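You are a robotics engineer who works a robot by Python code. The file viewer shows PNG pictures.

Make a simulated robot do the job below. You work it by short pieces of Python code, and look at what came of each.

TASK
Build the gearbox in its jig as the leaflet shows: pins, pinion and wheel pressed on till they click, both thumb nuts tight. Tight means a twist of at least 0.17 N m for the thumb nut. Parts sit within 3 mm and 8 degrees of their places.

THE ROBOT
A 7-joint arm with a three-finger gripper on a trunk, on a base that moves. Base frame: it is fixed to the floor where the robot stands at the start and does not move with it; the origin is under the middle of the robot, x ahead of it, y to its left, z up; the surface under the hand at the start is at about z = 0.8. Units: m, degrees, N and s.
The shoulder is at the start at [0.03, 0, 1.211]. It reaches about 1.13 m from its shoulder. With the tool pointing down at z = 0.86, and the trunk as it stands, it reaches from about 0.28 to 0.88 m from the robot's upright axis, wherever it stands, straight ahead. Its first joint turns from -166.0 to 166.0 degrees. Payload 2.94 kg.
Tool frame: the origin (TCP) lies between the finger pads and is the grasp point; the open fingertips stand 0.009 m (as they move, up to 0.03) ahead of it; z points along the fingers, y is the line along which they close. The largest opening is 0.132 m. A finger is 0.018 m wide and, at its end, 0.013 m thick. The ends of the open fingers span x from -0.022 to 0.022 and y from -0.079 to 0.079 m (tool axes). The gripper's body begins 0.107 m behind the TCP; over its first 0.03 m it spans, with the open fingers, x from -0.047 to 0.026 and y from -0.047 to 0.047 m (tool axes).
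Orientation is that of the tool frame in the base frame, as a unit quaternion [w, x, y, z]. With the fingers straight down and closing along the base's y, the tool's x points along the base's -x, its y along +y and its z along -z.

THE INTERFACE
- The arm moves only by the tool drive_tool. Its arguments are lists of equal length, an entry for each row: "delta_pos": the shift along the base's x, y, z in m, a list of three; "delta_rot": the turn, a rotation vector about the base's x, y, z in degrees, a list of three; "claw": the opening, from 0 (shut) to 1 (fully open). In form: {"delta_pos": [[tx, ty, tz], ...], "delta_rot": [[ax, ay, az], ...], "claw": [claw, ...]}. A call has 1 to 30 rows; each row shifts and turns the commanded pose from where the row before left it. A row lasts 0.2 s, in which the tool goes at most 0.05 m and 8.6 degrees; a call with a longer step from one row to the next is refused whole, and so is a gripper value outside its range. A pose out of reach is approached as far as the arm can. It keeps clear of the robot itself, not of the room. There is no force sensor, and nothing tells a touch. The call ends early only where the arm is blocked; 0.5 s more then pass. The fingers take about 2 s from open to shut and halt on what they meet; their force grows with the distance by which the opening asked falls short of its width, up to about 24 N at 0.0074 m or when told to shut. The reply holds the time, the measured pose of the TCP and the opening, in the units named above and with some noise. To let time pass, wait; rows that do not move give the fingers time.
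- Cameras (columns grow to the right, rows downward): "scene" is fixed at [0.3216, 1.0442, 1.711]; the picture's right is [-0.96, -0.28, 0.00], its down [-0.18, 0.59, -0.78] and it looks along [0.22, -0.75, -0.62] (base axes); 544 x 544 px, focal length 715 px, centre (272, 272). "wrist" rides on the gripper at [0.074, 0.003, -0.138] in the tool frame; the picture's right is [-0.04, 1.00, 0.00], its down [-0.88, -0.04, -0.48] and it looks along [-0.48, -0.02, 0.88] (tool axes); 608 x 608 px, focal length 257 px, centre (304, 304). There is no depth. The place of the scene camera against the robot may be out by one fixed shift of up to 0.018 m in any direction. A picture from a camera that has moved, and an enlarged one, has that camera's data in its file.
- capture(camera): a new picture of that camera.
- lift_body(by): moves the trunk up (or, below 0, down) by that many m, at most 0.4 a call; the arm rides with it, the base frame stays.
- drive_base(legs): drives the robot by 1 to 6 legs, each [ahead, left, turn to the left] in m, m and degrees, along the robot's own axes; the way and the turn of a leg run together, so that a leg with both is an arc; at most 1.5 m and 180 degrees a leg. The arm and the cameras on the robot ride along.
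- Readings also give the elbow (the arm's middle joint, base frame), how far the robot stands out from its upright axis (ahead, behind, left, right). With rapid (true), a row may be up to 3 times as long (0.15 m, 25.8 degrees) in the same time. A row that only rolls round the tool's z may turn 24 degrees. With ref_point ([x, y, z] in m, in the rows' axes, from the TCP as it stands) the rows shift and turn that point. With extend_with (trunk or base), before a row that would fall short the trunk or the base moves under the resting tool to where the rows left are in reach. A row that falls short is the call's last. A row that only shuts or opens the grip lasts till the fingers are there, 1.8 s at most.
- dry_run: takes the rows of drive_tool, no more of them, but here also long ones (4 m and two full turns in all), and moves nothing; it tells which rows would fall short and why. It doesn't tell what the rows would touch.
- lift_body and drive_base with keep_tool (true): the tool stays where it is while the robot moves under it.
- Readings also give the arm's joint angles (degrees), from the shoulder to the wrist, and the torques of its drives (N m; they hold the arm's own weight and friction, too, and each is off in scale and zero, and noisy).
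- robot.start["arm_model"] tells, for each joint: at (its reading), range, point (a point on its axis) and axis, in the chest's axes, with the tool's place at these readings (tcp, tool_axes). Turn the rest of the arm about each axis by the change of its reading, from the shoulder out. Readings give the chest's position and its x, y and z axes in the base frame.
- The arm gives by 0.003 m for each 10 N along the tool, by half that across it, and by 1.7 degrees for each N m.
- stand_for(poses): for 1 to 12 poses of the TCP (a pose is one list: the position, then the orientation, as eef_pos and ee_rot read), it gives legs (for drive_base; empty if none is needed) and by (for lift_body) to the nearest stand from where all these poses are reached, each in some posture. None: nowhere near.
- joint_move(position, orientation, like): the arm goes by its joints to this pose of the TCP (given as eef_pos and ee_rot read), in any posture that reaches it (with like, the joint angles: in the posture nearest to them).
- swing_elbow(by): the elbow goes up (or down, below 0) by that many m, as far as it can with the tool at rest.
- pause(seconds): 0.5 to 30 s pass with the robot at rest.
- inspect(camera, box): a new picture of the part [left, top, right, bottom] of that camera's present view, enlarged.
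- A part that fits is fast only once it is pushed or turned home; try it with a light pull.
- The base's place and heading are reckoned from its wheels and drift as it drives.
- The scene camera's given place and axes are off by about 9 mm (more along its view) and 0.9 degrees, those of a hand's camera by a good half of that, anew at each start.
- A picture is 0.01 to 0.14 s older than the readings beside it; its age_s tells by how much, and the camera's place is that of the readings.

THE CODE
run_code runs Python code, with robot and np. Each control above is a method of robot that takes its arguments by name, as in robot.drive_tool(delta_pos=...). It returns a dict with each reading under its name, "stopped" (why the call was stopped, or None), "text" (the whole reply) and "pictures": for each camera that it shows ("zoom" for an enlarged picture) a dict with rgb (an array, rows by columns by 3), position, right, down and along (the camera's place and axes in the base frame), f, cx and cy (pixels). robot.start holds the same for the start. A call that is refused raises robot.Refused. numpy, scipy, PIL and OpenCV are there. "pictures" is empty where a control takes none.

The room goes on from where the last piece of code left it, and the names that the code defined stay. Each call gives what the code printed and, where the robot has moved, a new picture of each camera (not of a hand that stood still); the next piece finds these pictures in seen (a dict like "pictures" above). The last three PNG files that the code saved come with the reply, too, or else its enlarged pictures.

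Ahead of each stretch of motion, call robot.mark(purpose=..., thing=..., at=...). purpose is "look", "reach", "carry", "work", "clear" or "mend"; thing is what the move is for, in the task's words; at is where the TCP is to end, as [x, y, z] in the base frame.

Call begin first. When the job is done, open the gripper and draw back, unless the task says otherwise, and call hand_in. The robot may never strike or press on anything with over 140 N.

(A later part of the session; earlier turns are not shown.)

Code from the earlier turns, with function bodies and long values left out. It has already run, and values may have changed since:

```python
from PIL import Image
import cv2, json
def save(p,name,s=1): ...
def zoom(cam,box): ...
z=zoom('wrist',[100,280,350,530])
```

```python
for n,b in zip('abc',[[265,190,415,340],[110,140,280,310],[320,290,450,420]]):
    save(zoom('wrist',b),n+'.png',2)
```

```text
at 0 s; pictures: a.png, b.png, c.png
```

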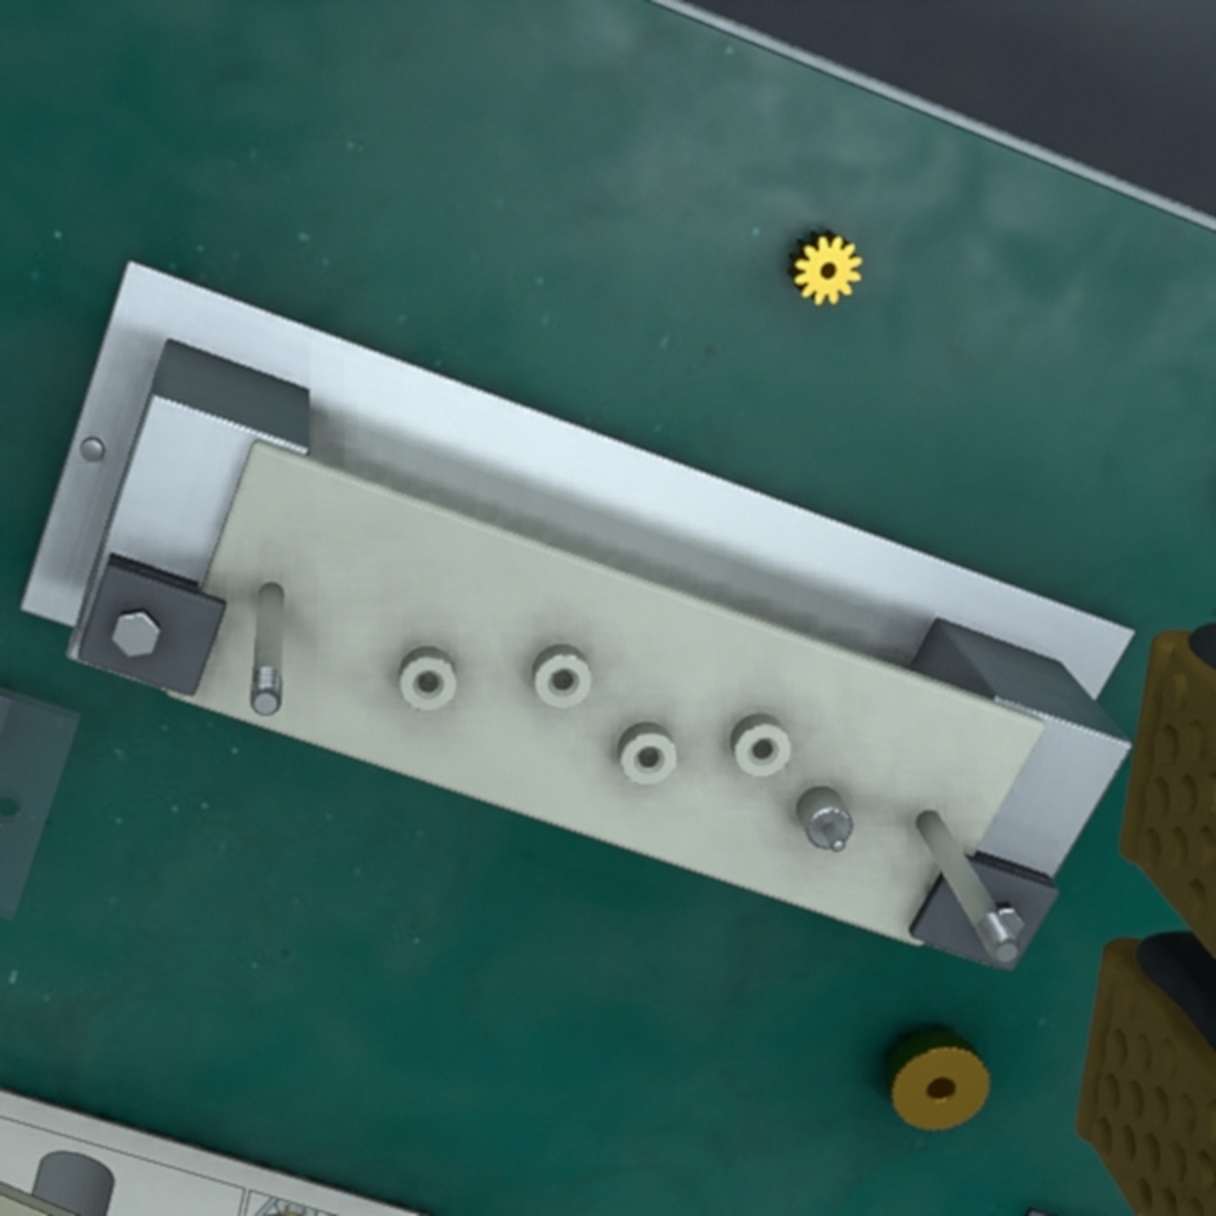

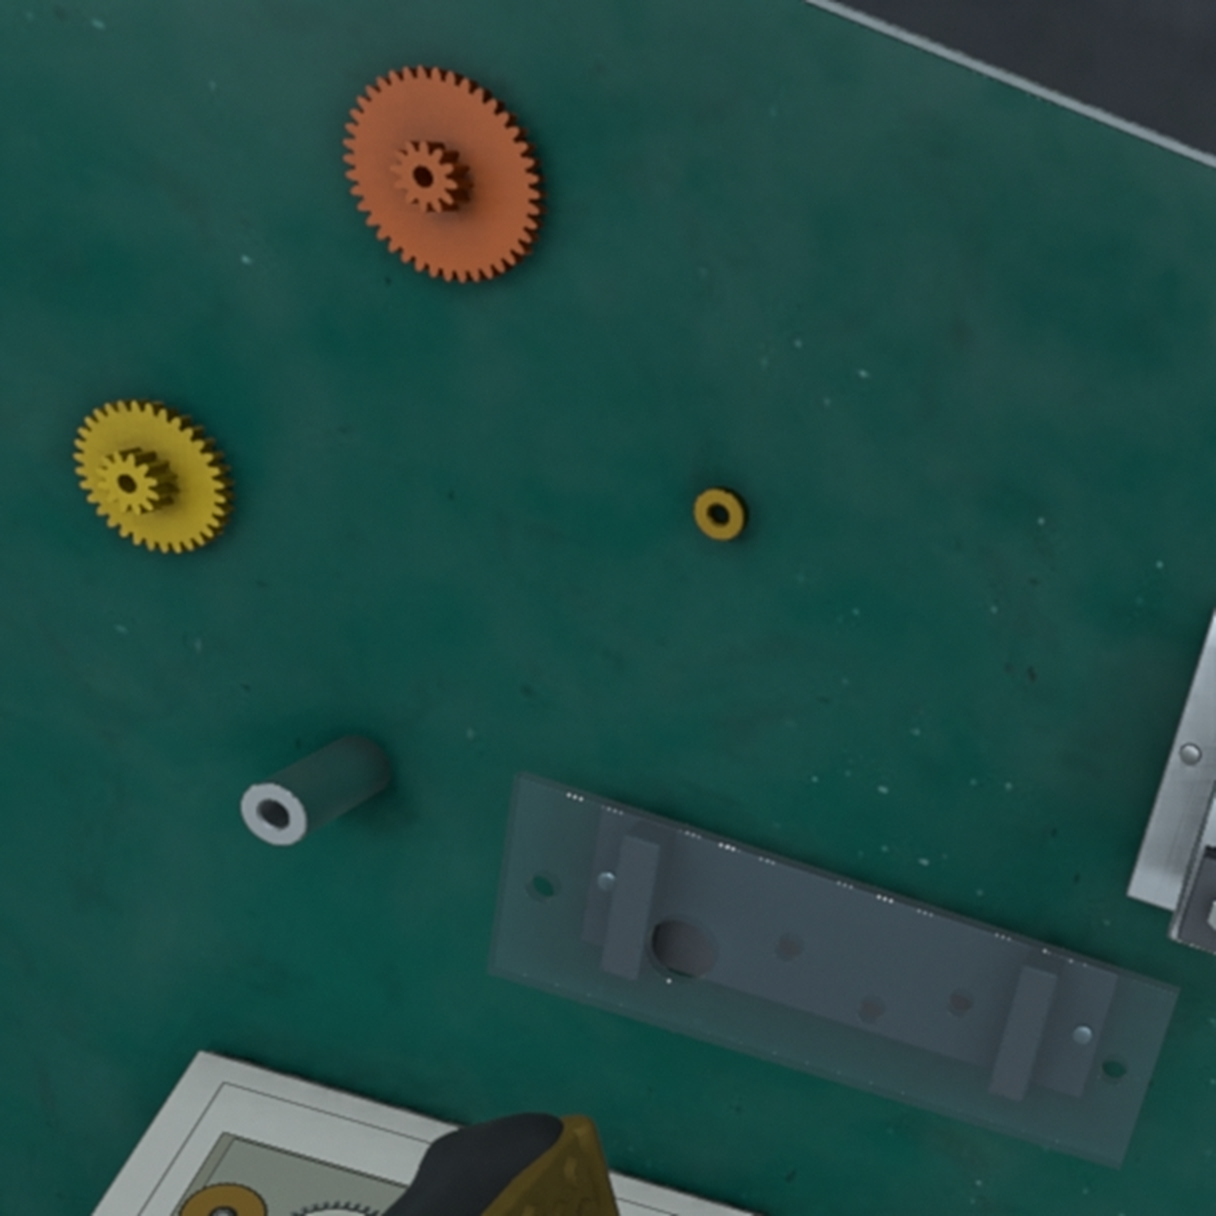

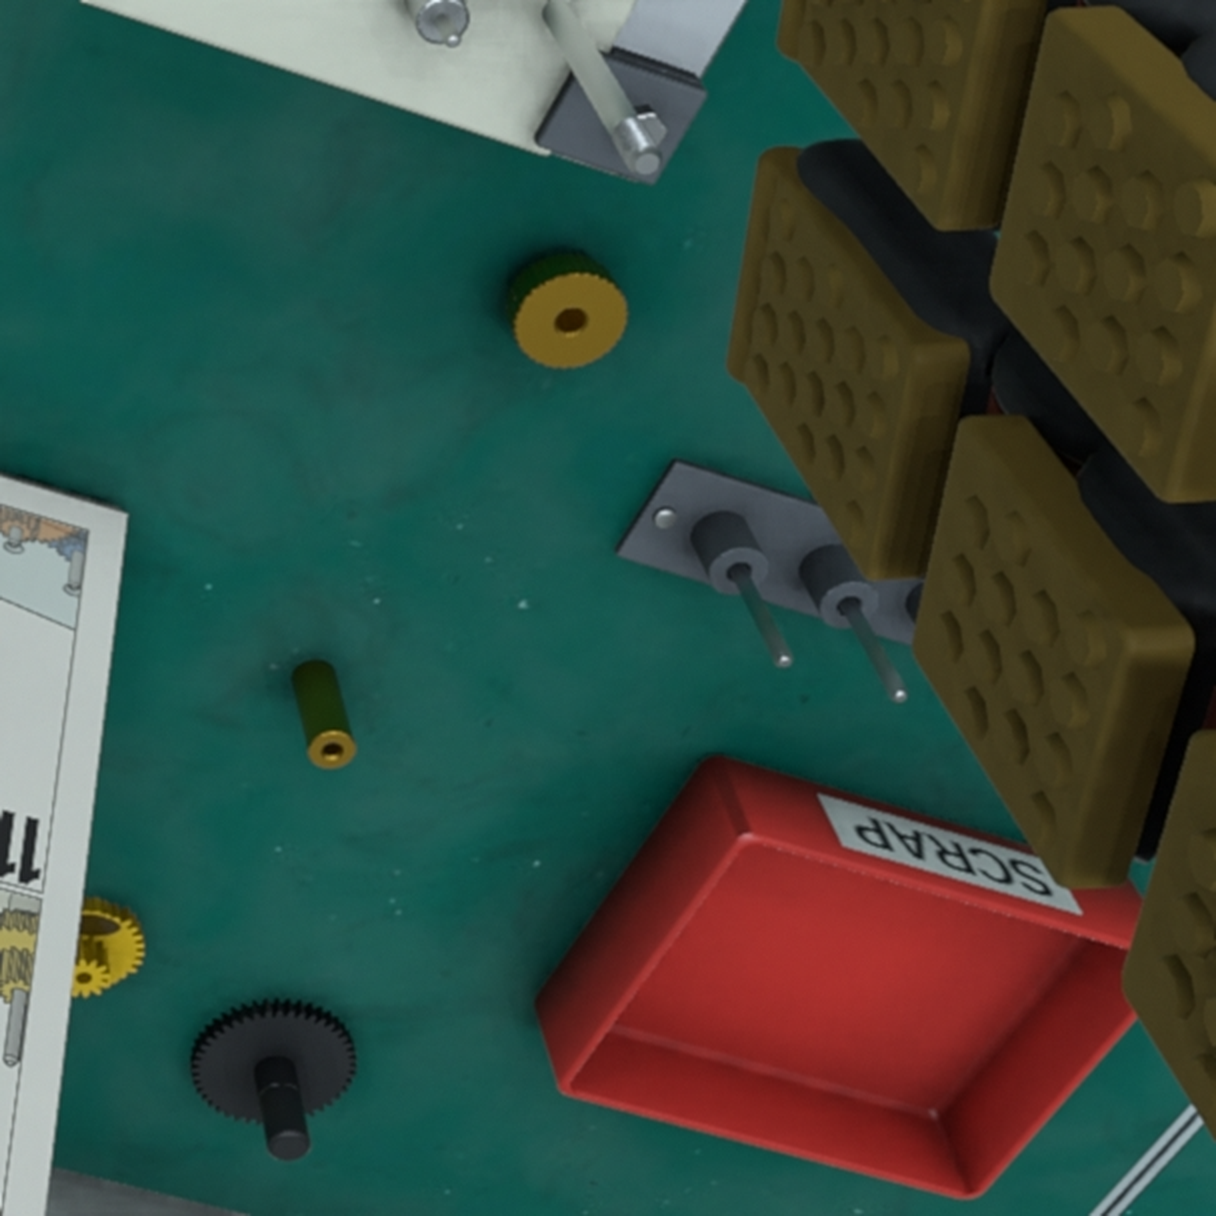

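```python
for n,b in zip('abc',[[295,80,395,180],[300,0,420,120],[80,235,170,325]]):
    save(zoom('scene',b),n+'.png',2)
```

```text
at 0 s; pictures: a.png, b.png, c.png
```

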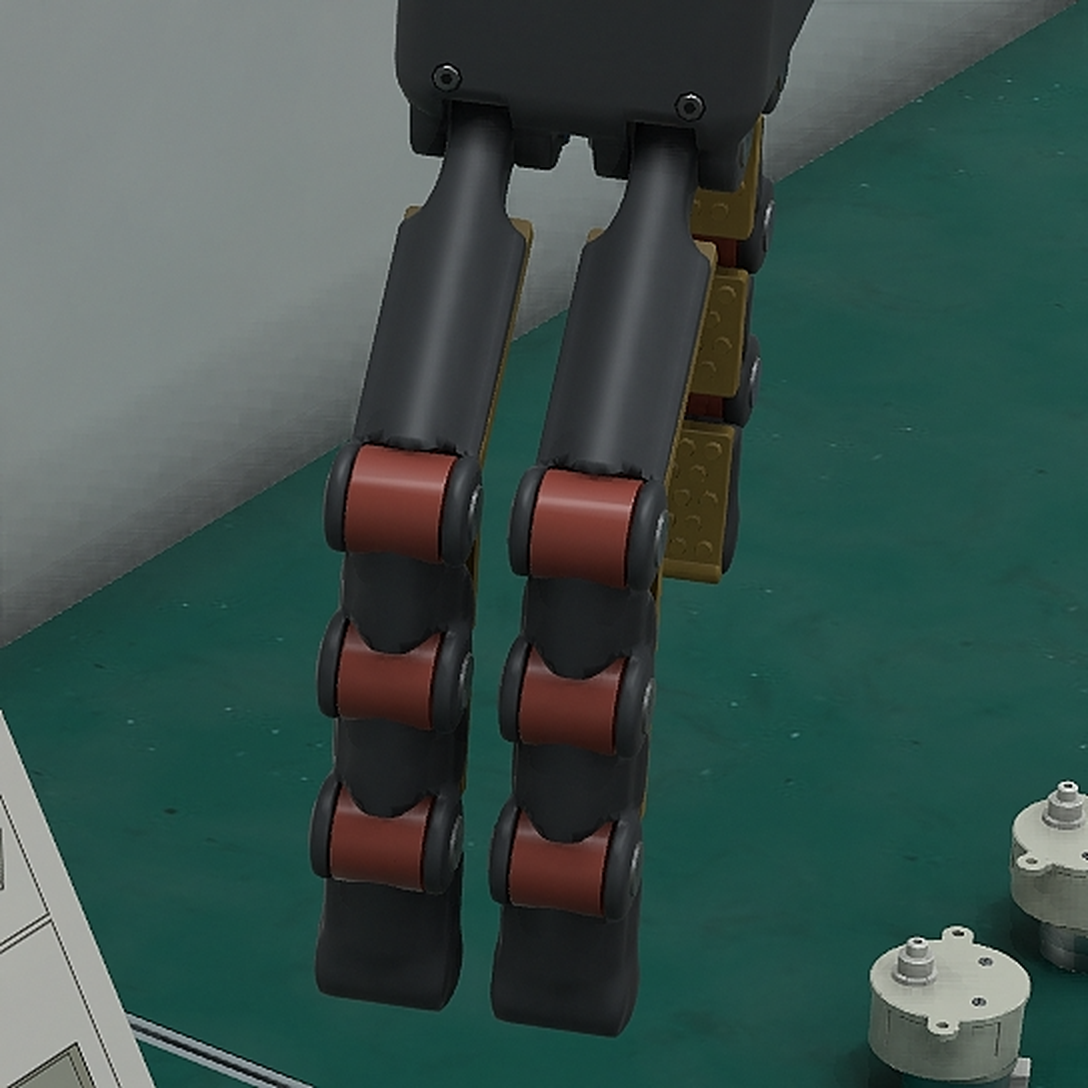

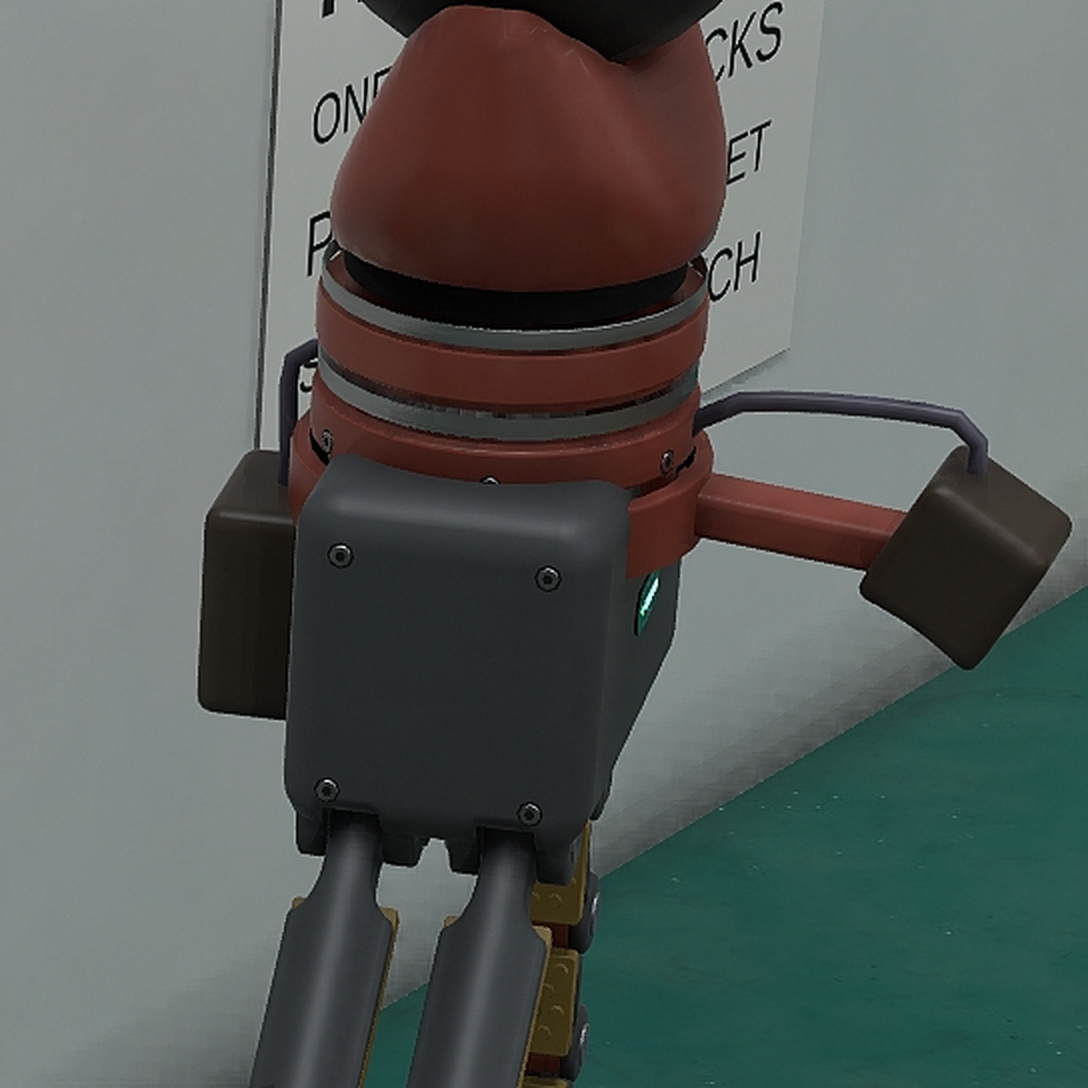

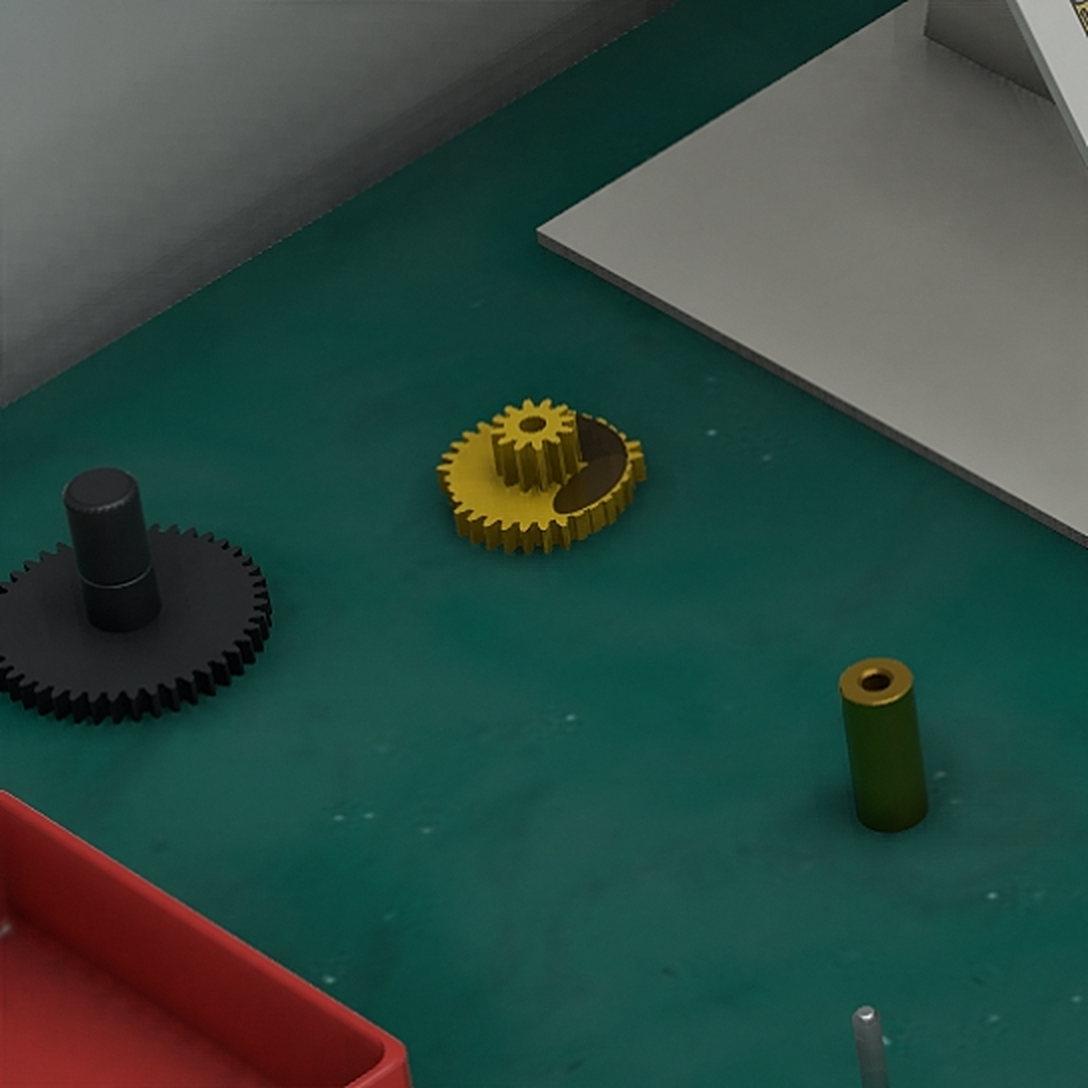

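```python
for n,b in zip('abc',[[380,240,580,440],[30,260,230,460],[0,0,608,608]]):
    save(zoom('wrist',b),n+'.png',2)
for i in range(8):
    r=robot.capture(camera='wrist'); print(r['eef_pos'] if 'eef_pos' in r else r.keys(), r.get('ee_rot'), r.get('joint torques'), r['pictures']['wrist']['position'], r['pictures']['wrist']['along'])
```

```text
dict_keys(['stopped', 'text', 'taken', 'pictures']) None None [ 0.4252 -0.0094  1.2694] [ 0.4751 -0.0223 -0.8797]
dict_keys(['stopped', 'text', 'taken', 'pictures']) None None [ 0.4252 -0.0094  1.2694] [ 0.4751 -0.0223 -0.8797]
dict_keys(['stopped', 'text', 'taken', 'pictures']) None None [ 0.4252 -0.0094  1.2694] [ 0.4751 -0.0223 -0.8797]
dict_keys(['stopped', 'text', 'taken', 'pictures']) None None [ 0.4252 -0.0094  1.2694] [ 0.4751 -0.0223 -0.8797]
dict_keys(['stopped', 'text', 'taken', 'pictures']) None None [ 0.4252 -0.0094  1.2694] [ 0.4751 -0.0223 -0.8797]
dict_keys(['stopped', 'text', 'taken', 'pictures']) None None [ 0.4252 -0.0094  1.2694] [ 0.4751 -0.0223 -0.8797]
dict_keys(['stopped', 'text', 'taken', 'pictures']) None None [ 0.4252 -0.0094  1.2694] [ 0.4751 -0.0223 -0.8797]
dict_keys(['stopped', 'text', 'taken', 'pictures']) None None [ 0.4252 -0.0094  1.2694] [ 0.4751 -0.0223 -0.8797]
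at 0 s; pictures: a.png, b.png, c.png
```

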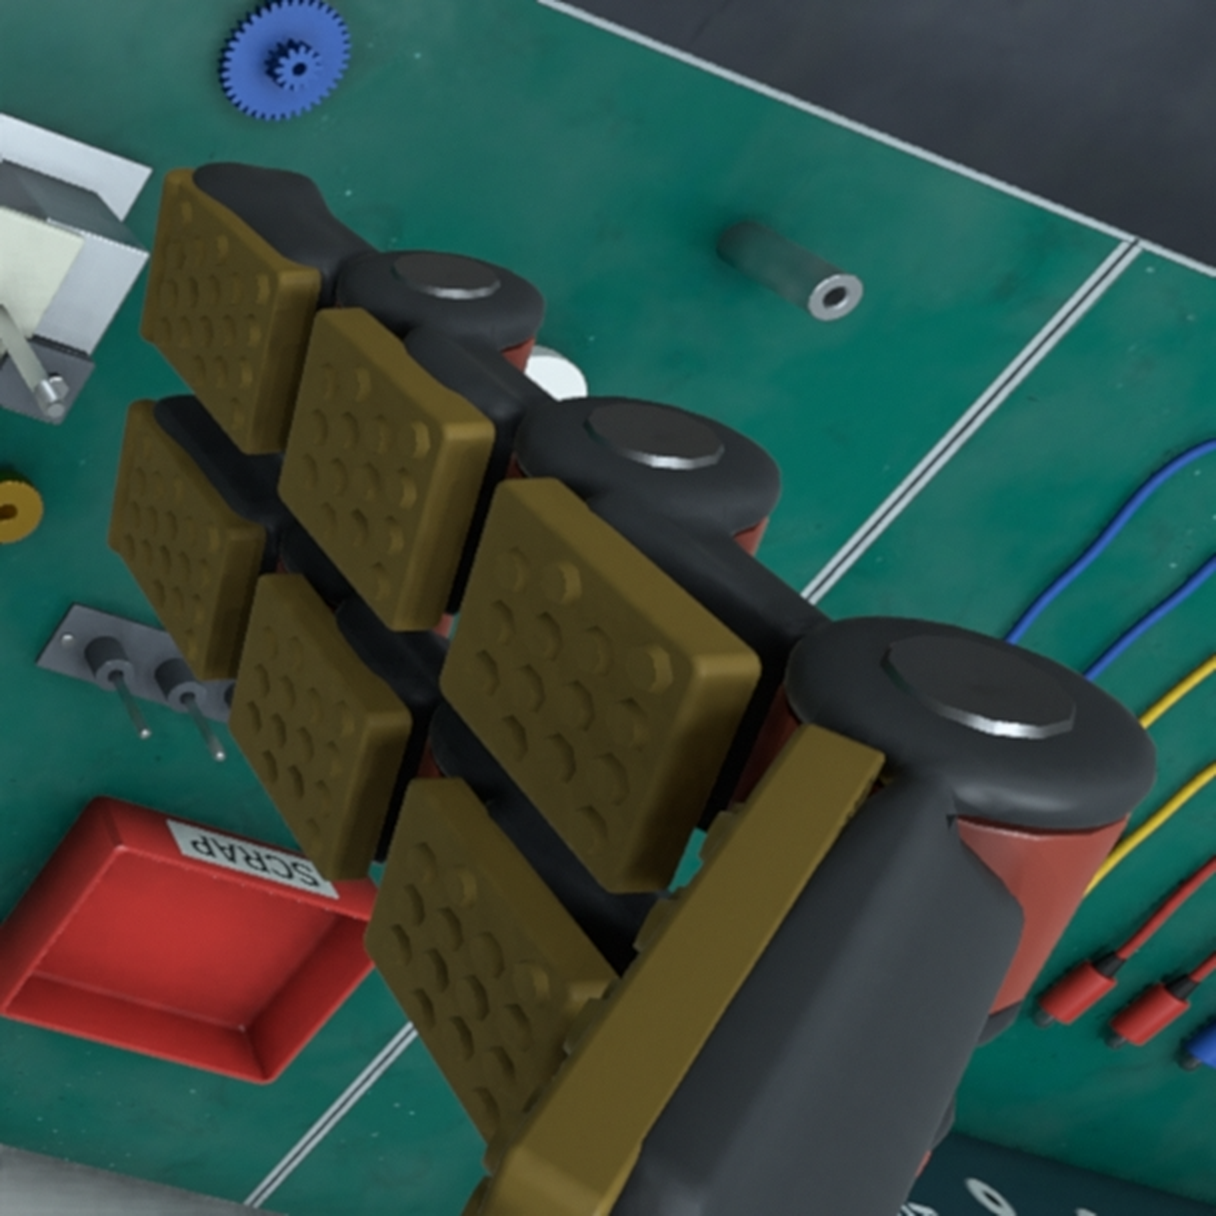

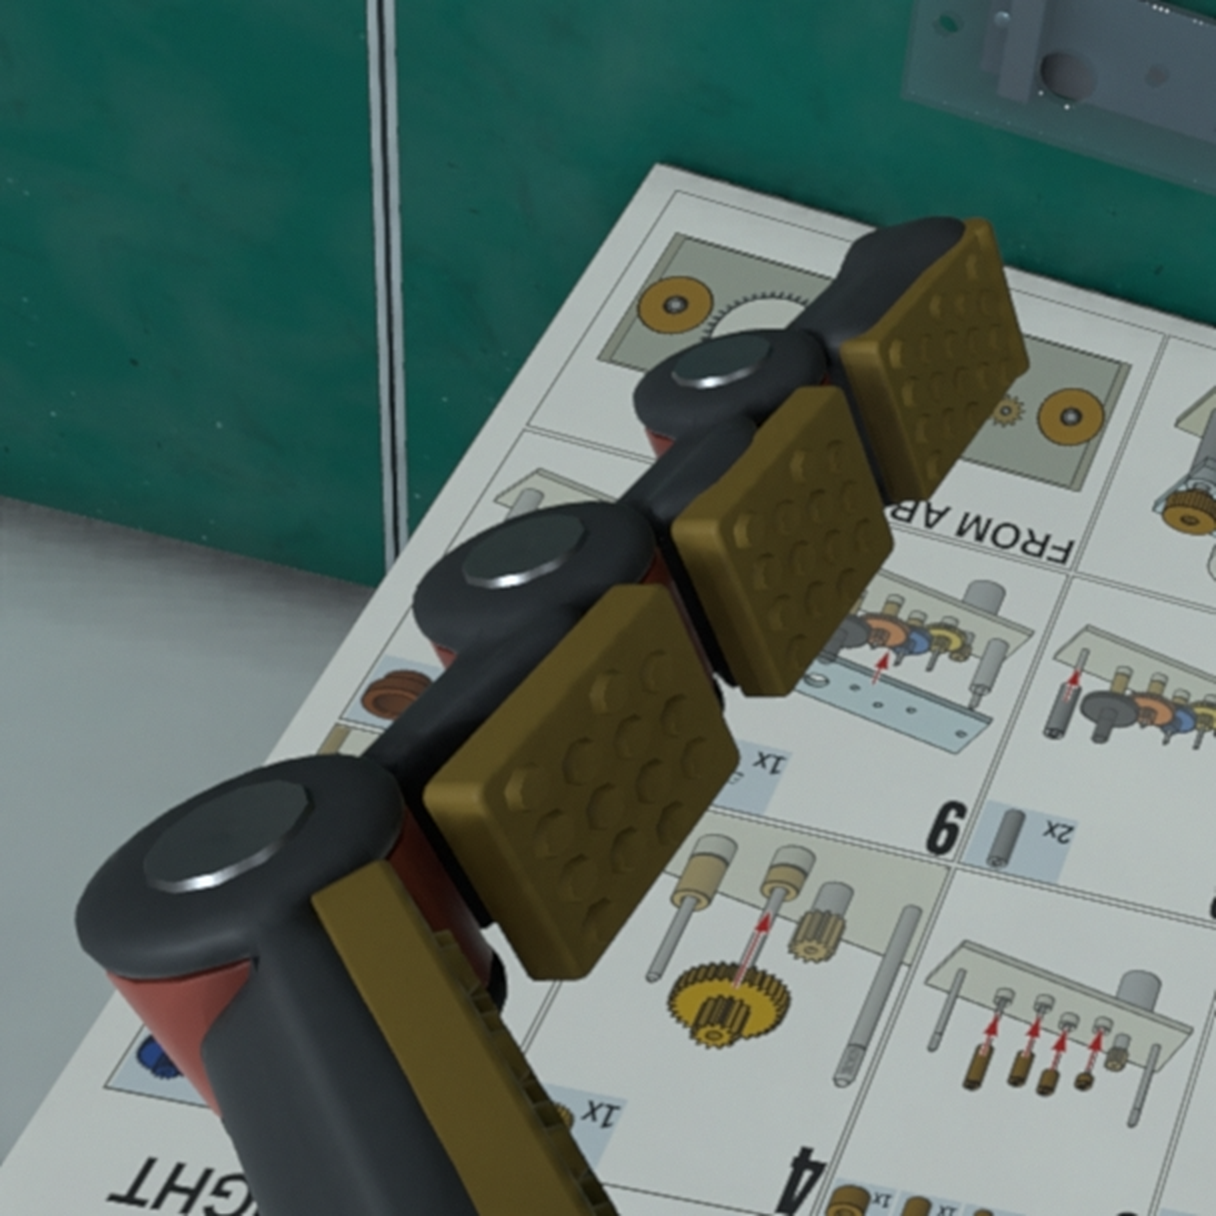

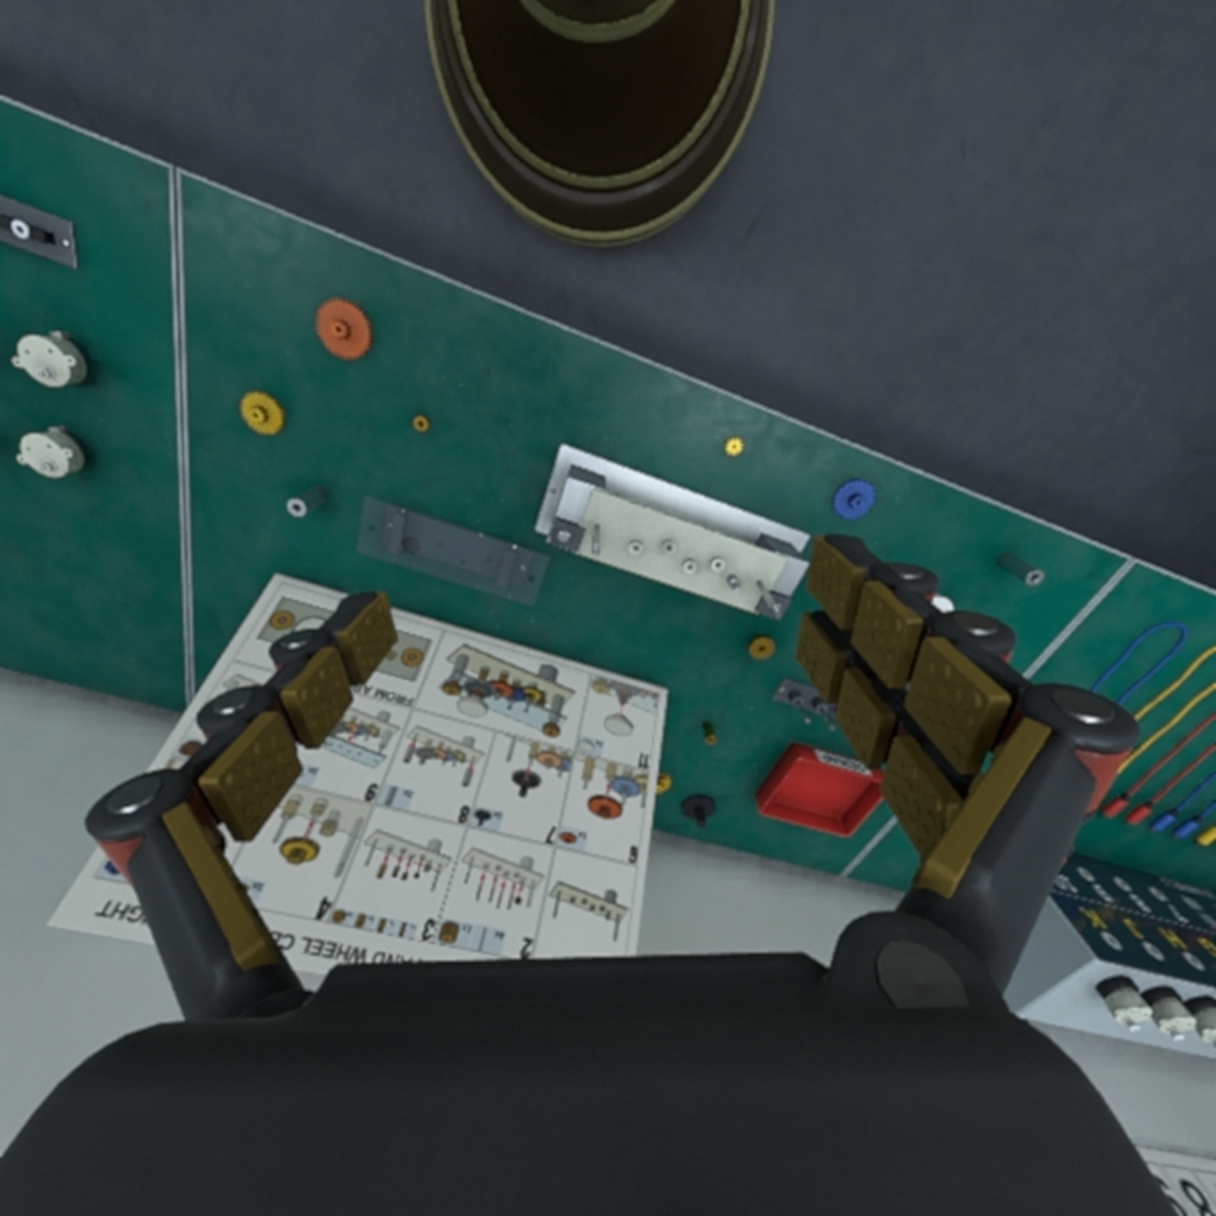

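```python
from scipy.spatial.transform import Rotation as Rot
from scipy.optimize import least_squares
from scipy import ndimage as ndi
np.set_printoptions(precision=4,suppress=True,linewidth=150)
def nomR(p):
    M=np.array([p['right'],p['down'],p['along']],float).T
    U,_,Vt=np.linalg.svd(M); return U@Vt
VIEWS={}
VIEWS['S']=dict(cam='scene',pos=np.array(robot.start['pictures']['scene']['position']),R=nomR(robot.start['pictures']['scene']))
VIEWS['w0']=dict(cam='wrist',pos=np.array(robot.start['pictures']['wrist']['position']),R=nomR(robot.start['pictures']['wrist']))
OBS=[]
def addbox(view,box,d):
    sc=VIEWS[view]['cam']=='scene'
    N,f,c=(1088,715.,272.) if sc else (1216,257.,304.)
    for k,(u,v) in d.items():
        x=(box[0]+u/N*(box[2]-box[0])-c)/f; y=(box[1]+v/N*(box[3]-box[1])-c)/f
        OBS.append((view,k,x,y,1.5*(box[2]-box[0])/N/f))
addbox('S',[215,225,345,355],dict(B1=(479,583),B2=(507,515),B3=(610,480),B4=(647,405),M=(386,563),SA=(328,484),SB=(767,150),jc=(1021,515)))
addbox('w0',[265,190,415,340],dict(B1=(762,748),B2=(648,757),B3=(563,679),B4=(428,681),M=(838,845),SA=(1006,950),SB=(266,702),pinion=(828,270),jc=(131,262)))
addbox('S',[325,185,415,275],dict(sl2=(239,261),yel=(644,380),ora=(895,701),sp1=(424,820)))
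addbox('w0',[110,140,280,310],dict(sl2=(274,813),yel=(126,483),ora=(423,176),sp1=(719,514)))
addbox('S',[245,305,335,395],dict(pinion=(852,338),blu=(287,779)))
addbox('w0',[380,240,580,440],dict(blu=(299,68),sl1=(835,296)))
addbox('S',[80,300,210,430],dict(p1=(599,158),p2=(494,233),p3=(386,311),p4=(274,390),nut1=(996,207),nut2=(851,424),bush=(583,700),wheel=(861,778),sl1=(965,1004)))
addbox('w0',[320,290,450,420],dict(nut1=(571,319),p1=(783,660),p2=(899,695),sp4=(332,749),blk=(289,1144),bad=(85,978)))
addbox('S',[65,245,175,355],dict(blk=(231,301),bad=(583,248),sp4=(865,458)))
addbox('S',[25,340,125,440],dict(sp2=(190,430),sp3=(912,478)))
CAL={'scene':np.zeros(6),'wrist':np.zeros(6)}
def campose(v,cal=None):
    if isinstance(v,str): v=VIEWS[v]
    d=(cal or CAL)[v['cam']]
    p=v['pos']+v['R']@d[:3]; R=v['R']@Rot.from_rotvec(d[3:]).as_matrix()
    return p,R
def tri(rays):
    A=np.zeros((3,3));b=np.zeros(3)
    for p,d in rays:
        d=d/np.linalg.norm(d);M=np.eye(3)-np.outer(d,d);A+=M;b+=M@p
    return np.linalg.solve(A,b)
def ray(v,x,y):
    p,R=campose(v);return p,R@np.array([x,y,1.])
names=sorted({o[1] for o in OBS if len({q[0] for q in OBS if q[1]==o[1]})>1})
PT={n:tri([ray(o[0],o[2],o[3]) for o in OBS if o[1]==n]) for n in names}
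def res(x):
    cal={'scene':x[:6],'wrist':x[6:12]};P=dict(zip(names,x[12:].reshape(-1,3)))
    cp={v:campose(v,cal) for v in VIEWS};r=[]
    for v,n,a,b,s in OBS:
        if n in P:
            q=cp[v][1].T@(P[n]-cp[v][0]);r+=[(q[0]/q[2]-a)/s,(q[1]/q[2]-b)/s]
    r+=list(x[:3]/0.012)+list(x[3:6]/0.01)+list(x[6:9]/0.003)+list(x[9:12]/0.005)
    for a,b in [('B1','B2'),('B1','B3'),('B1','B4'),('SA','SB'),('sl1','sl2'),('yel','ora'),('yel','blu'),('yel','bad'),('p1','p2')]: r.append((P[a][2]-P[b][2])/0.0003)
    return np.array(r)
s=least_squares(res,np.r_[np.zeros(12),np.concatenate([PT[n] for n in names])],x_scale=0.001)
print(s.cost,s.x[:12]);CAL={'scene':s.x[:6],'wrist':s.x[6:12]};PT=dict(zip(names,s.x[12:].reshape(-1,3)))
for n in names: print(n,PT[n])
for a,b in [('SA','M'),('M','B1'),('B1','B2'),('B2','B3'),('B3','B4'),('B4','SB'),('SA','SB'),('p1','p2')]: print(a,b,np.linalg.norm((PT[a]-PT[b])[:2]))
```

```text
2.792342715891519 [-0.0021  0.0085  0.0028  0.0048  0.0011 -0.001  -0.0002  0.0002 -0.0005  0.0006  0.0017  0.0005]
B1 [0.6089 0.0785 0.8574]
B2 [0.6098 0.054  0.8574]
B3 [0.591  0.0355 0.8574]
B4 [0.5902 0.0069 0.8575]
M [0.6259 0.0931 0.8708]
SA [0.6306 0.1176 0.9108]
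SB [ 0.5718 -0.0253  0.9108]
bad [0.9381 0.0316 0.8064]
blk [0.9867 0.0861 0.8226]
blu [0.5746 0.215  0.8064]
jc [ 0.513  -0.0544  0.7953]
nut1 [0.7316 0.1422 0.8062]
ora [ 0.4149 -0.2232  0.8064]
p1 [0.8029 0.1882 0.8422]
p2 [0.8145 0.2165 0.8422]
pinion [0.5201 0.098  0.8025]
sl1 [0.6446 0.3785 0.8354]
sl2 [ 0.5485 -0.2858  0.8354]
sp1 [ 0.4897 -0.1761  0.7978]
sp4 [0.8469 0.0913 0.8192]
yel [ 0.4753 -0.3125  0.8064]
SA M 0.02501533867175323
M B1 0.02242723614359505
B1 B2 0.024486819298005925
B2 B3 0.02636693435438663
B3 B4 0.028584097572630692
B4 SB 0.0370675077267202
SA SB 0.15454740621410162
p1 p2 0.03053950781216241
at 0 s; pictures: none, as the robot has not moved
```

```python
def onz(v,x,y,z):
    p,d=ray(v,x,y);return p+d*(z-p[2])/d[2]
def spx(u,v,z): return onz('S',(u-272)/715,(v-272)/715,z)
def wpx(u,v,z,view='w0'): return onz(view,(u-304)/257,(v-304)/257,z)
ZT=0.793
for n,z in dict(p3=.8422,p4=.8422,nut2=.8062,bush=.803,wheel=.811,sp2=.805,sp3=.812).items():
    o=[o for o in OBS if o[1]==n][0];PT[n]=onz('S',o[2],o[3],z);print(n,PT[n])
e1=wpx(88,84,ZT);e2=wpx(566,279,ZT);print('edge',e1,e2)
t=(e2-e1)/np.linalg.norm(e2-e1);nn=np.array([t[1],-t[0],0]);print(t,nn,nn@e1)
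print('legs',spx(379,460,0),spx(396,440,0))
print('leaflet',spx(192,290,ZT),spx(317,203,ZT),spx(124,257,ZT), wpx(333,345,ZT),wpx(139,287,ZT))
print('leaflet top',tri([ray('S',(267.5-272)/715,(77-272)/715),ray('w0',(25-304)/257,(463-304)/257)]))
print('scrap',[spx(u,v,ZT+.03) for u,v in [(23,336),(80,300),(114,322),(57,360)]])
def quat(yaw):
    q=(Rot.from_euler('z',yaw,degrees=True)*Rot.from_quat([0,1,0,0])).as_quat();return [float(q[3]),float(q[0]),float(q[1]),float(q[2])]
poses=[[*map(float,PT[n][:2]),0.82]+quat(-22) for n in ['blk','sp2','ora','yel','pinion','sl1','B4']]
r=robot.stand_for(poses=poses);print(r['text'])
```

```text
p3 [0.8258 0.245  0.8422]
p4 [0.8375 0.2731 0.8422]
nut2 [0.7367 0.215  0.8062]
bush [0.76   0.3017 0.803 ]
wheel [0.6946 0.3118 0.811 ]
sp2 [0.9382 0.3469 0.805 ]
sp3 [0.8212 0.3294 0.812 ]
edge [ 0.3085 -0.3163  0.793 ] [0.6484 0.5062 0.793 ]
[0.3818 0.9242 0.    ] [ 0.9242 -0.3818  0.    ] 0.40595711779318294
legs [ 0.3917 -0.2793 -0.    ] [ 0.3557 -0.3653  0.    ]
leaflet [0.7885 0.0366 0.793 ] [ 0.6255 -0.3476  0.793 ] [ 0.967  -0.0246  0.793 ] [0.7927 0.0414 0.793 ] [ 0.6284 -0.3547  0.793 ]
leaflet top [ 0.7629 -0.4021  1.0654]
scrap [array([1.0149, 0.2771, 0.823 ]), array([0.9658, 0.1586, 0.823 ]), array([0.8759, 0.1967, 0.823 ]), array([0.926 , 0.3133, 0.823 ])]
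legs: [[0.3, 0.3, 0.0]]
by: 0.0
at 0 s; pictures: scene, wrist
```

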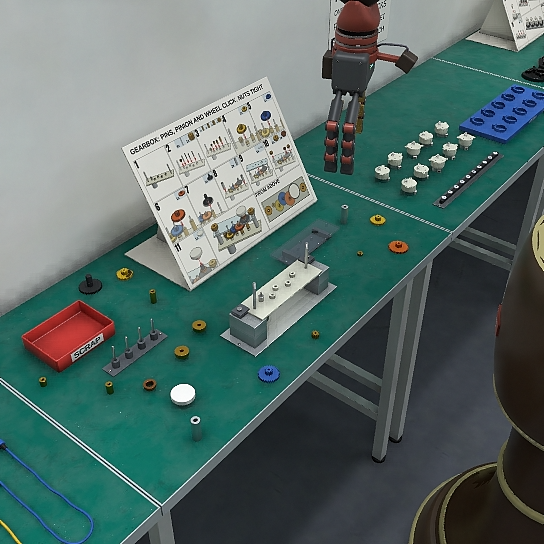

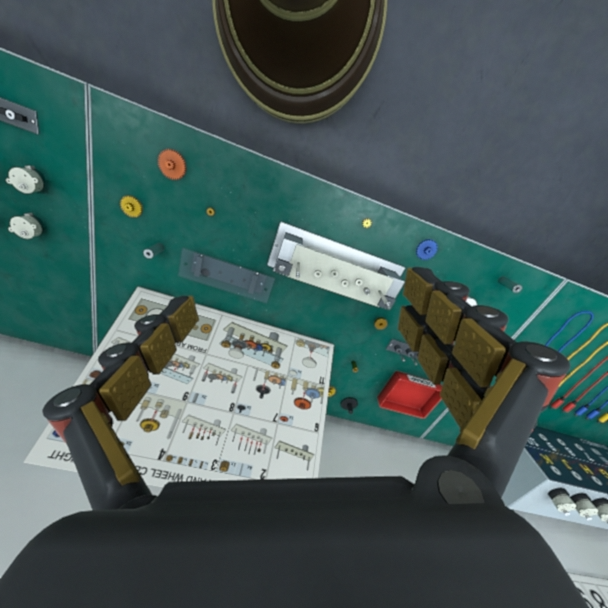

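```python
def q2R(q): return Rot.from_quat([q[1],q[2],q[3],q[0]]).as_matrix()
R0=q2R(robot.start['ee_rot']);P0=np.array(robot.start['eef_pos'])
camT_p=R0.T@(VIEWS['w0']['pos']-P0);camT_R=R0.T@VIEWS['w0']['R'];print(camT_p,camT_R.T)
def toolplane(box,u,v,y):
    a=(box[0]+u/1216*(box[2]-box[0])-304)/257;b=(box[1]+v/1216*(box[3]-box[1])-304)/257
    p,d=ray('w0',a,b);p=R0.T@(p-P0);d=R0.T@d
    return (p+d*(y-p[1])/d[1])*1000
for uv in [(168,172),(140,328),(248,447),(282,275),(131,403),(108,537),(197,675),(231,540),(498,484),(440,680),(610,886),(700,660)]: print(toolplane([380,240,580,440],*uv,0.066))
for uv in [(990,222),(1029,367),(925,497),(878,345),(660,587),(739,757),(582,975),(478,790)]: print(toolplane([30,260,230,460],*uv,-0.066))
for p in [spx(65,245+325/1088*110,ZT),spx(65+535/1088*110,245,ZT)]: print(p,p@nn)
print(robot.capture(camera='scene')['text'])
import inspect as _i
print([m for m in dir(robot) if not m.startswith('_')])
```

```text
[ 0.0729  0.0031 -0.1383] [[-0.0439  0.999  -0.0004]
 [-0.8789 -0.0388 -0.4755]
 [-0.4751 -0.0205  0.8797]]
[13.0188 66.     14.2984]
[-5.4708 66.     15.2569]
[ -3.7018  66.     -13.4976]
[ 13.7961  66.     -13.4336]
[-14.4878  66.      14.5334]
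[-32.9062  66.      15.1298]
[-31.3844  66.     -12.3931]
[-13.891   66.     -13.7995]
[ 13.9001  66.     -48.3405]
[ -3.0597  66.     -48.2547]
[ -2.6655  66.     -68.6514]
[ 14.9654  66.     -68.8048]
[  7.0861 -66.      -1.8015]
[ -9.4759 -66.      -2.0895]
[ -7.6455 -66.     -26.677 ]
[  7.7892 -66.     -26.2073]
[  8.5646 -66.     -58.1938]
[ -7.0159 -66.     -57.9365]
[ -6.5793 -66.     -75.9112]
[  8.9484 -66.     -75.9199]
[1.0509 0.0744 0.793 ] 0.942886156574646
[ 0.9962 -0.0611  0.793 ] 0.9440438553187074
taken
['Refused', 'start']
at 0 s; pictures: none, as the robot has not moved
```

```python
robot.mark(purpose='reach',thing='pin',at=[0.803,0.188,0.86])
r=robot.drive_base(legs=[[0.17,0.08,0.0]])
print(r['text'])
LAST=r
```

```text
time_s: 2.4
eef_pos: [0.6695, 0.0684, 1.1298]
ee_rot: [-0.002, -0.002, 1.0, -0.001]
gripper_width: 0.1317
joint angles: [1.7, -0.1, 20.8, 108.3, -0.1, 51.0, -1.6]
joint torques: [-1.09, -18.88, -20.29, -9.91, -0.02, -0.28, -0.14]
elbow: [0.321, 0.08, 1.6292]
trunk travel left (down, up): [-0.275, 0.265]
robot x, y, heading: [0.1693, 0.0789, 0.3]
stands out: [0.552, 0.301, 0.276, 0.27]
chest position: [0.1743, 0.0813, 1.2112]
chest axes: [[1.0, 0.0039, -0.0041], [-0.0039, 1.0, -0.0011], [0.0041, 0.0011, 1.0]]
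at 2 s; pictures: scene, wrist
```

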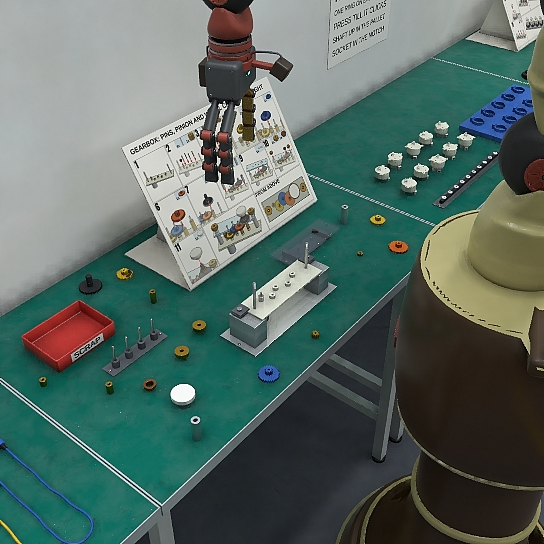

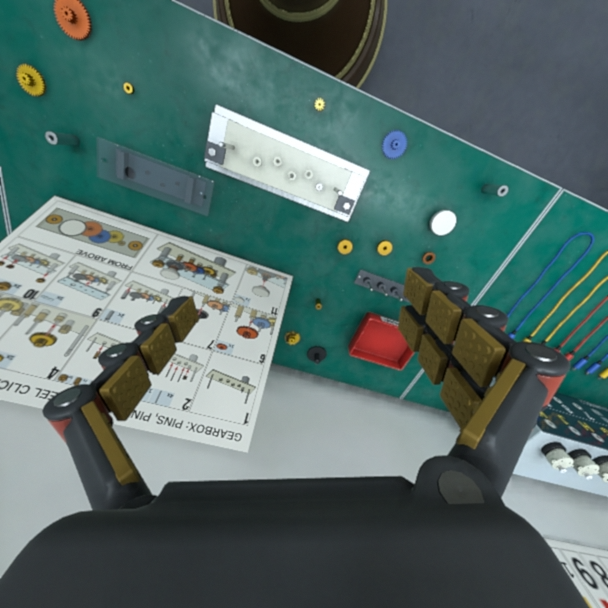

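```python
NV=[0];TILES={}
def newview(r=None):
    r=r or LAST
    p=robot.capture(camera='wrist')['pictures']['wrist'];NV[0]+=1;n='w%d'%NV[0]
    VIEWS[n]=dict(cam='wrist',pos=np.array(p['position']),R=nomR(p),tcp=np.array(r['eef_pos']),q=np.array(r['ee_rot']),w=r['gripper_width'],rgb=p['rgb'])
    TILES.clear();global CUR;CUR=n;return n
def proj(v,P):
    p,R=campose(v);q=(np.asarray(P,float)-p)@R;return q[...,:2]/q[...,2:3]
def tile(v,P,size=None):
    cam=VIEWS[v]['cam'];f,c,N,s=(715,272,544,90) if cam=='scene' else (257,304,608,101)
    s=size or s
    u=proj(v,P)*f+c
    if not(0<u[0]<N and 0<u[1]<N): return None
    l=int(np.clip(round(u[0]-s/2),0,N-s));t=int(np.clip(round(u[1]-s/2),0,N-s))
    z=zoom(cam,[l,t,l+s,t+s]);return z
def sample(v,z,P,img=None):
    u=proj(v,P)*z['f']+[z['cx']-.5,z['cy']-.5]
    return cv2.remap(z['rgb'] if img is None else img,u[...,0].astype('f4'),u[...,1].astype('f4'),cv2.INTER_CUBIC)
def rect(v,P,half=0.012,n=240,z=None):
    z=z or tile(v,P)
    if z is None: return np.zeros((n,n,3),'u1')
    g=(np.arange(n)+.5-n/2)/n*2*half
    G=np.stack([P[0]-g[:,None]+0*g[None],P[1]-g[None]+0*g[:,None],np.full((n,n),P[2])],-1) # up=+x, left=+y
    return sample(v,z,G)
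def montage(ims,cols,name,labels=None):
    h,w=ims[0].shape[:2];rows=-(-len(ims)//cols);M=np.zeros((rows*h,cols*w,3),'u1')
    for i,im in enumerate(ims):
        im=np.ascontiguousarray(im).copy()
        if labels: cv2.putText(im,labels[i],(3,14),cv2.FONT_HERSHEY_SIMPLEX,.5,(255,0,255),1)
        M[i//cols*h:(i//cols+1)*h,i%cols*w:(i%cols+1)*w]=im
    Image.fromarray(M).save(name)
newview()
L=['B1','B2','B3','B4','M','SA','SB','pinion','p1','p2','p3','p4','nut1','nut2','bush','sl1','sl2','sp1','sp2','sp3','sp4','yel','blu','ora','blk']
montage([rect('S',PT[n],.015) for n in L],5,'a.png',L)
montage([rect(CUR,PT[n],.015) for n in L],5,'b.png',L)
```

```text
at 2 s; pictures: a.png, b.png
```

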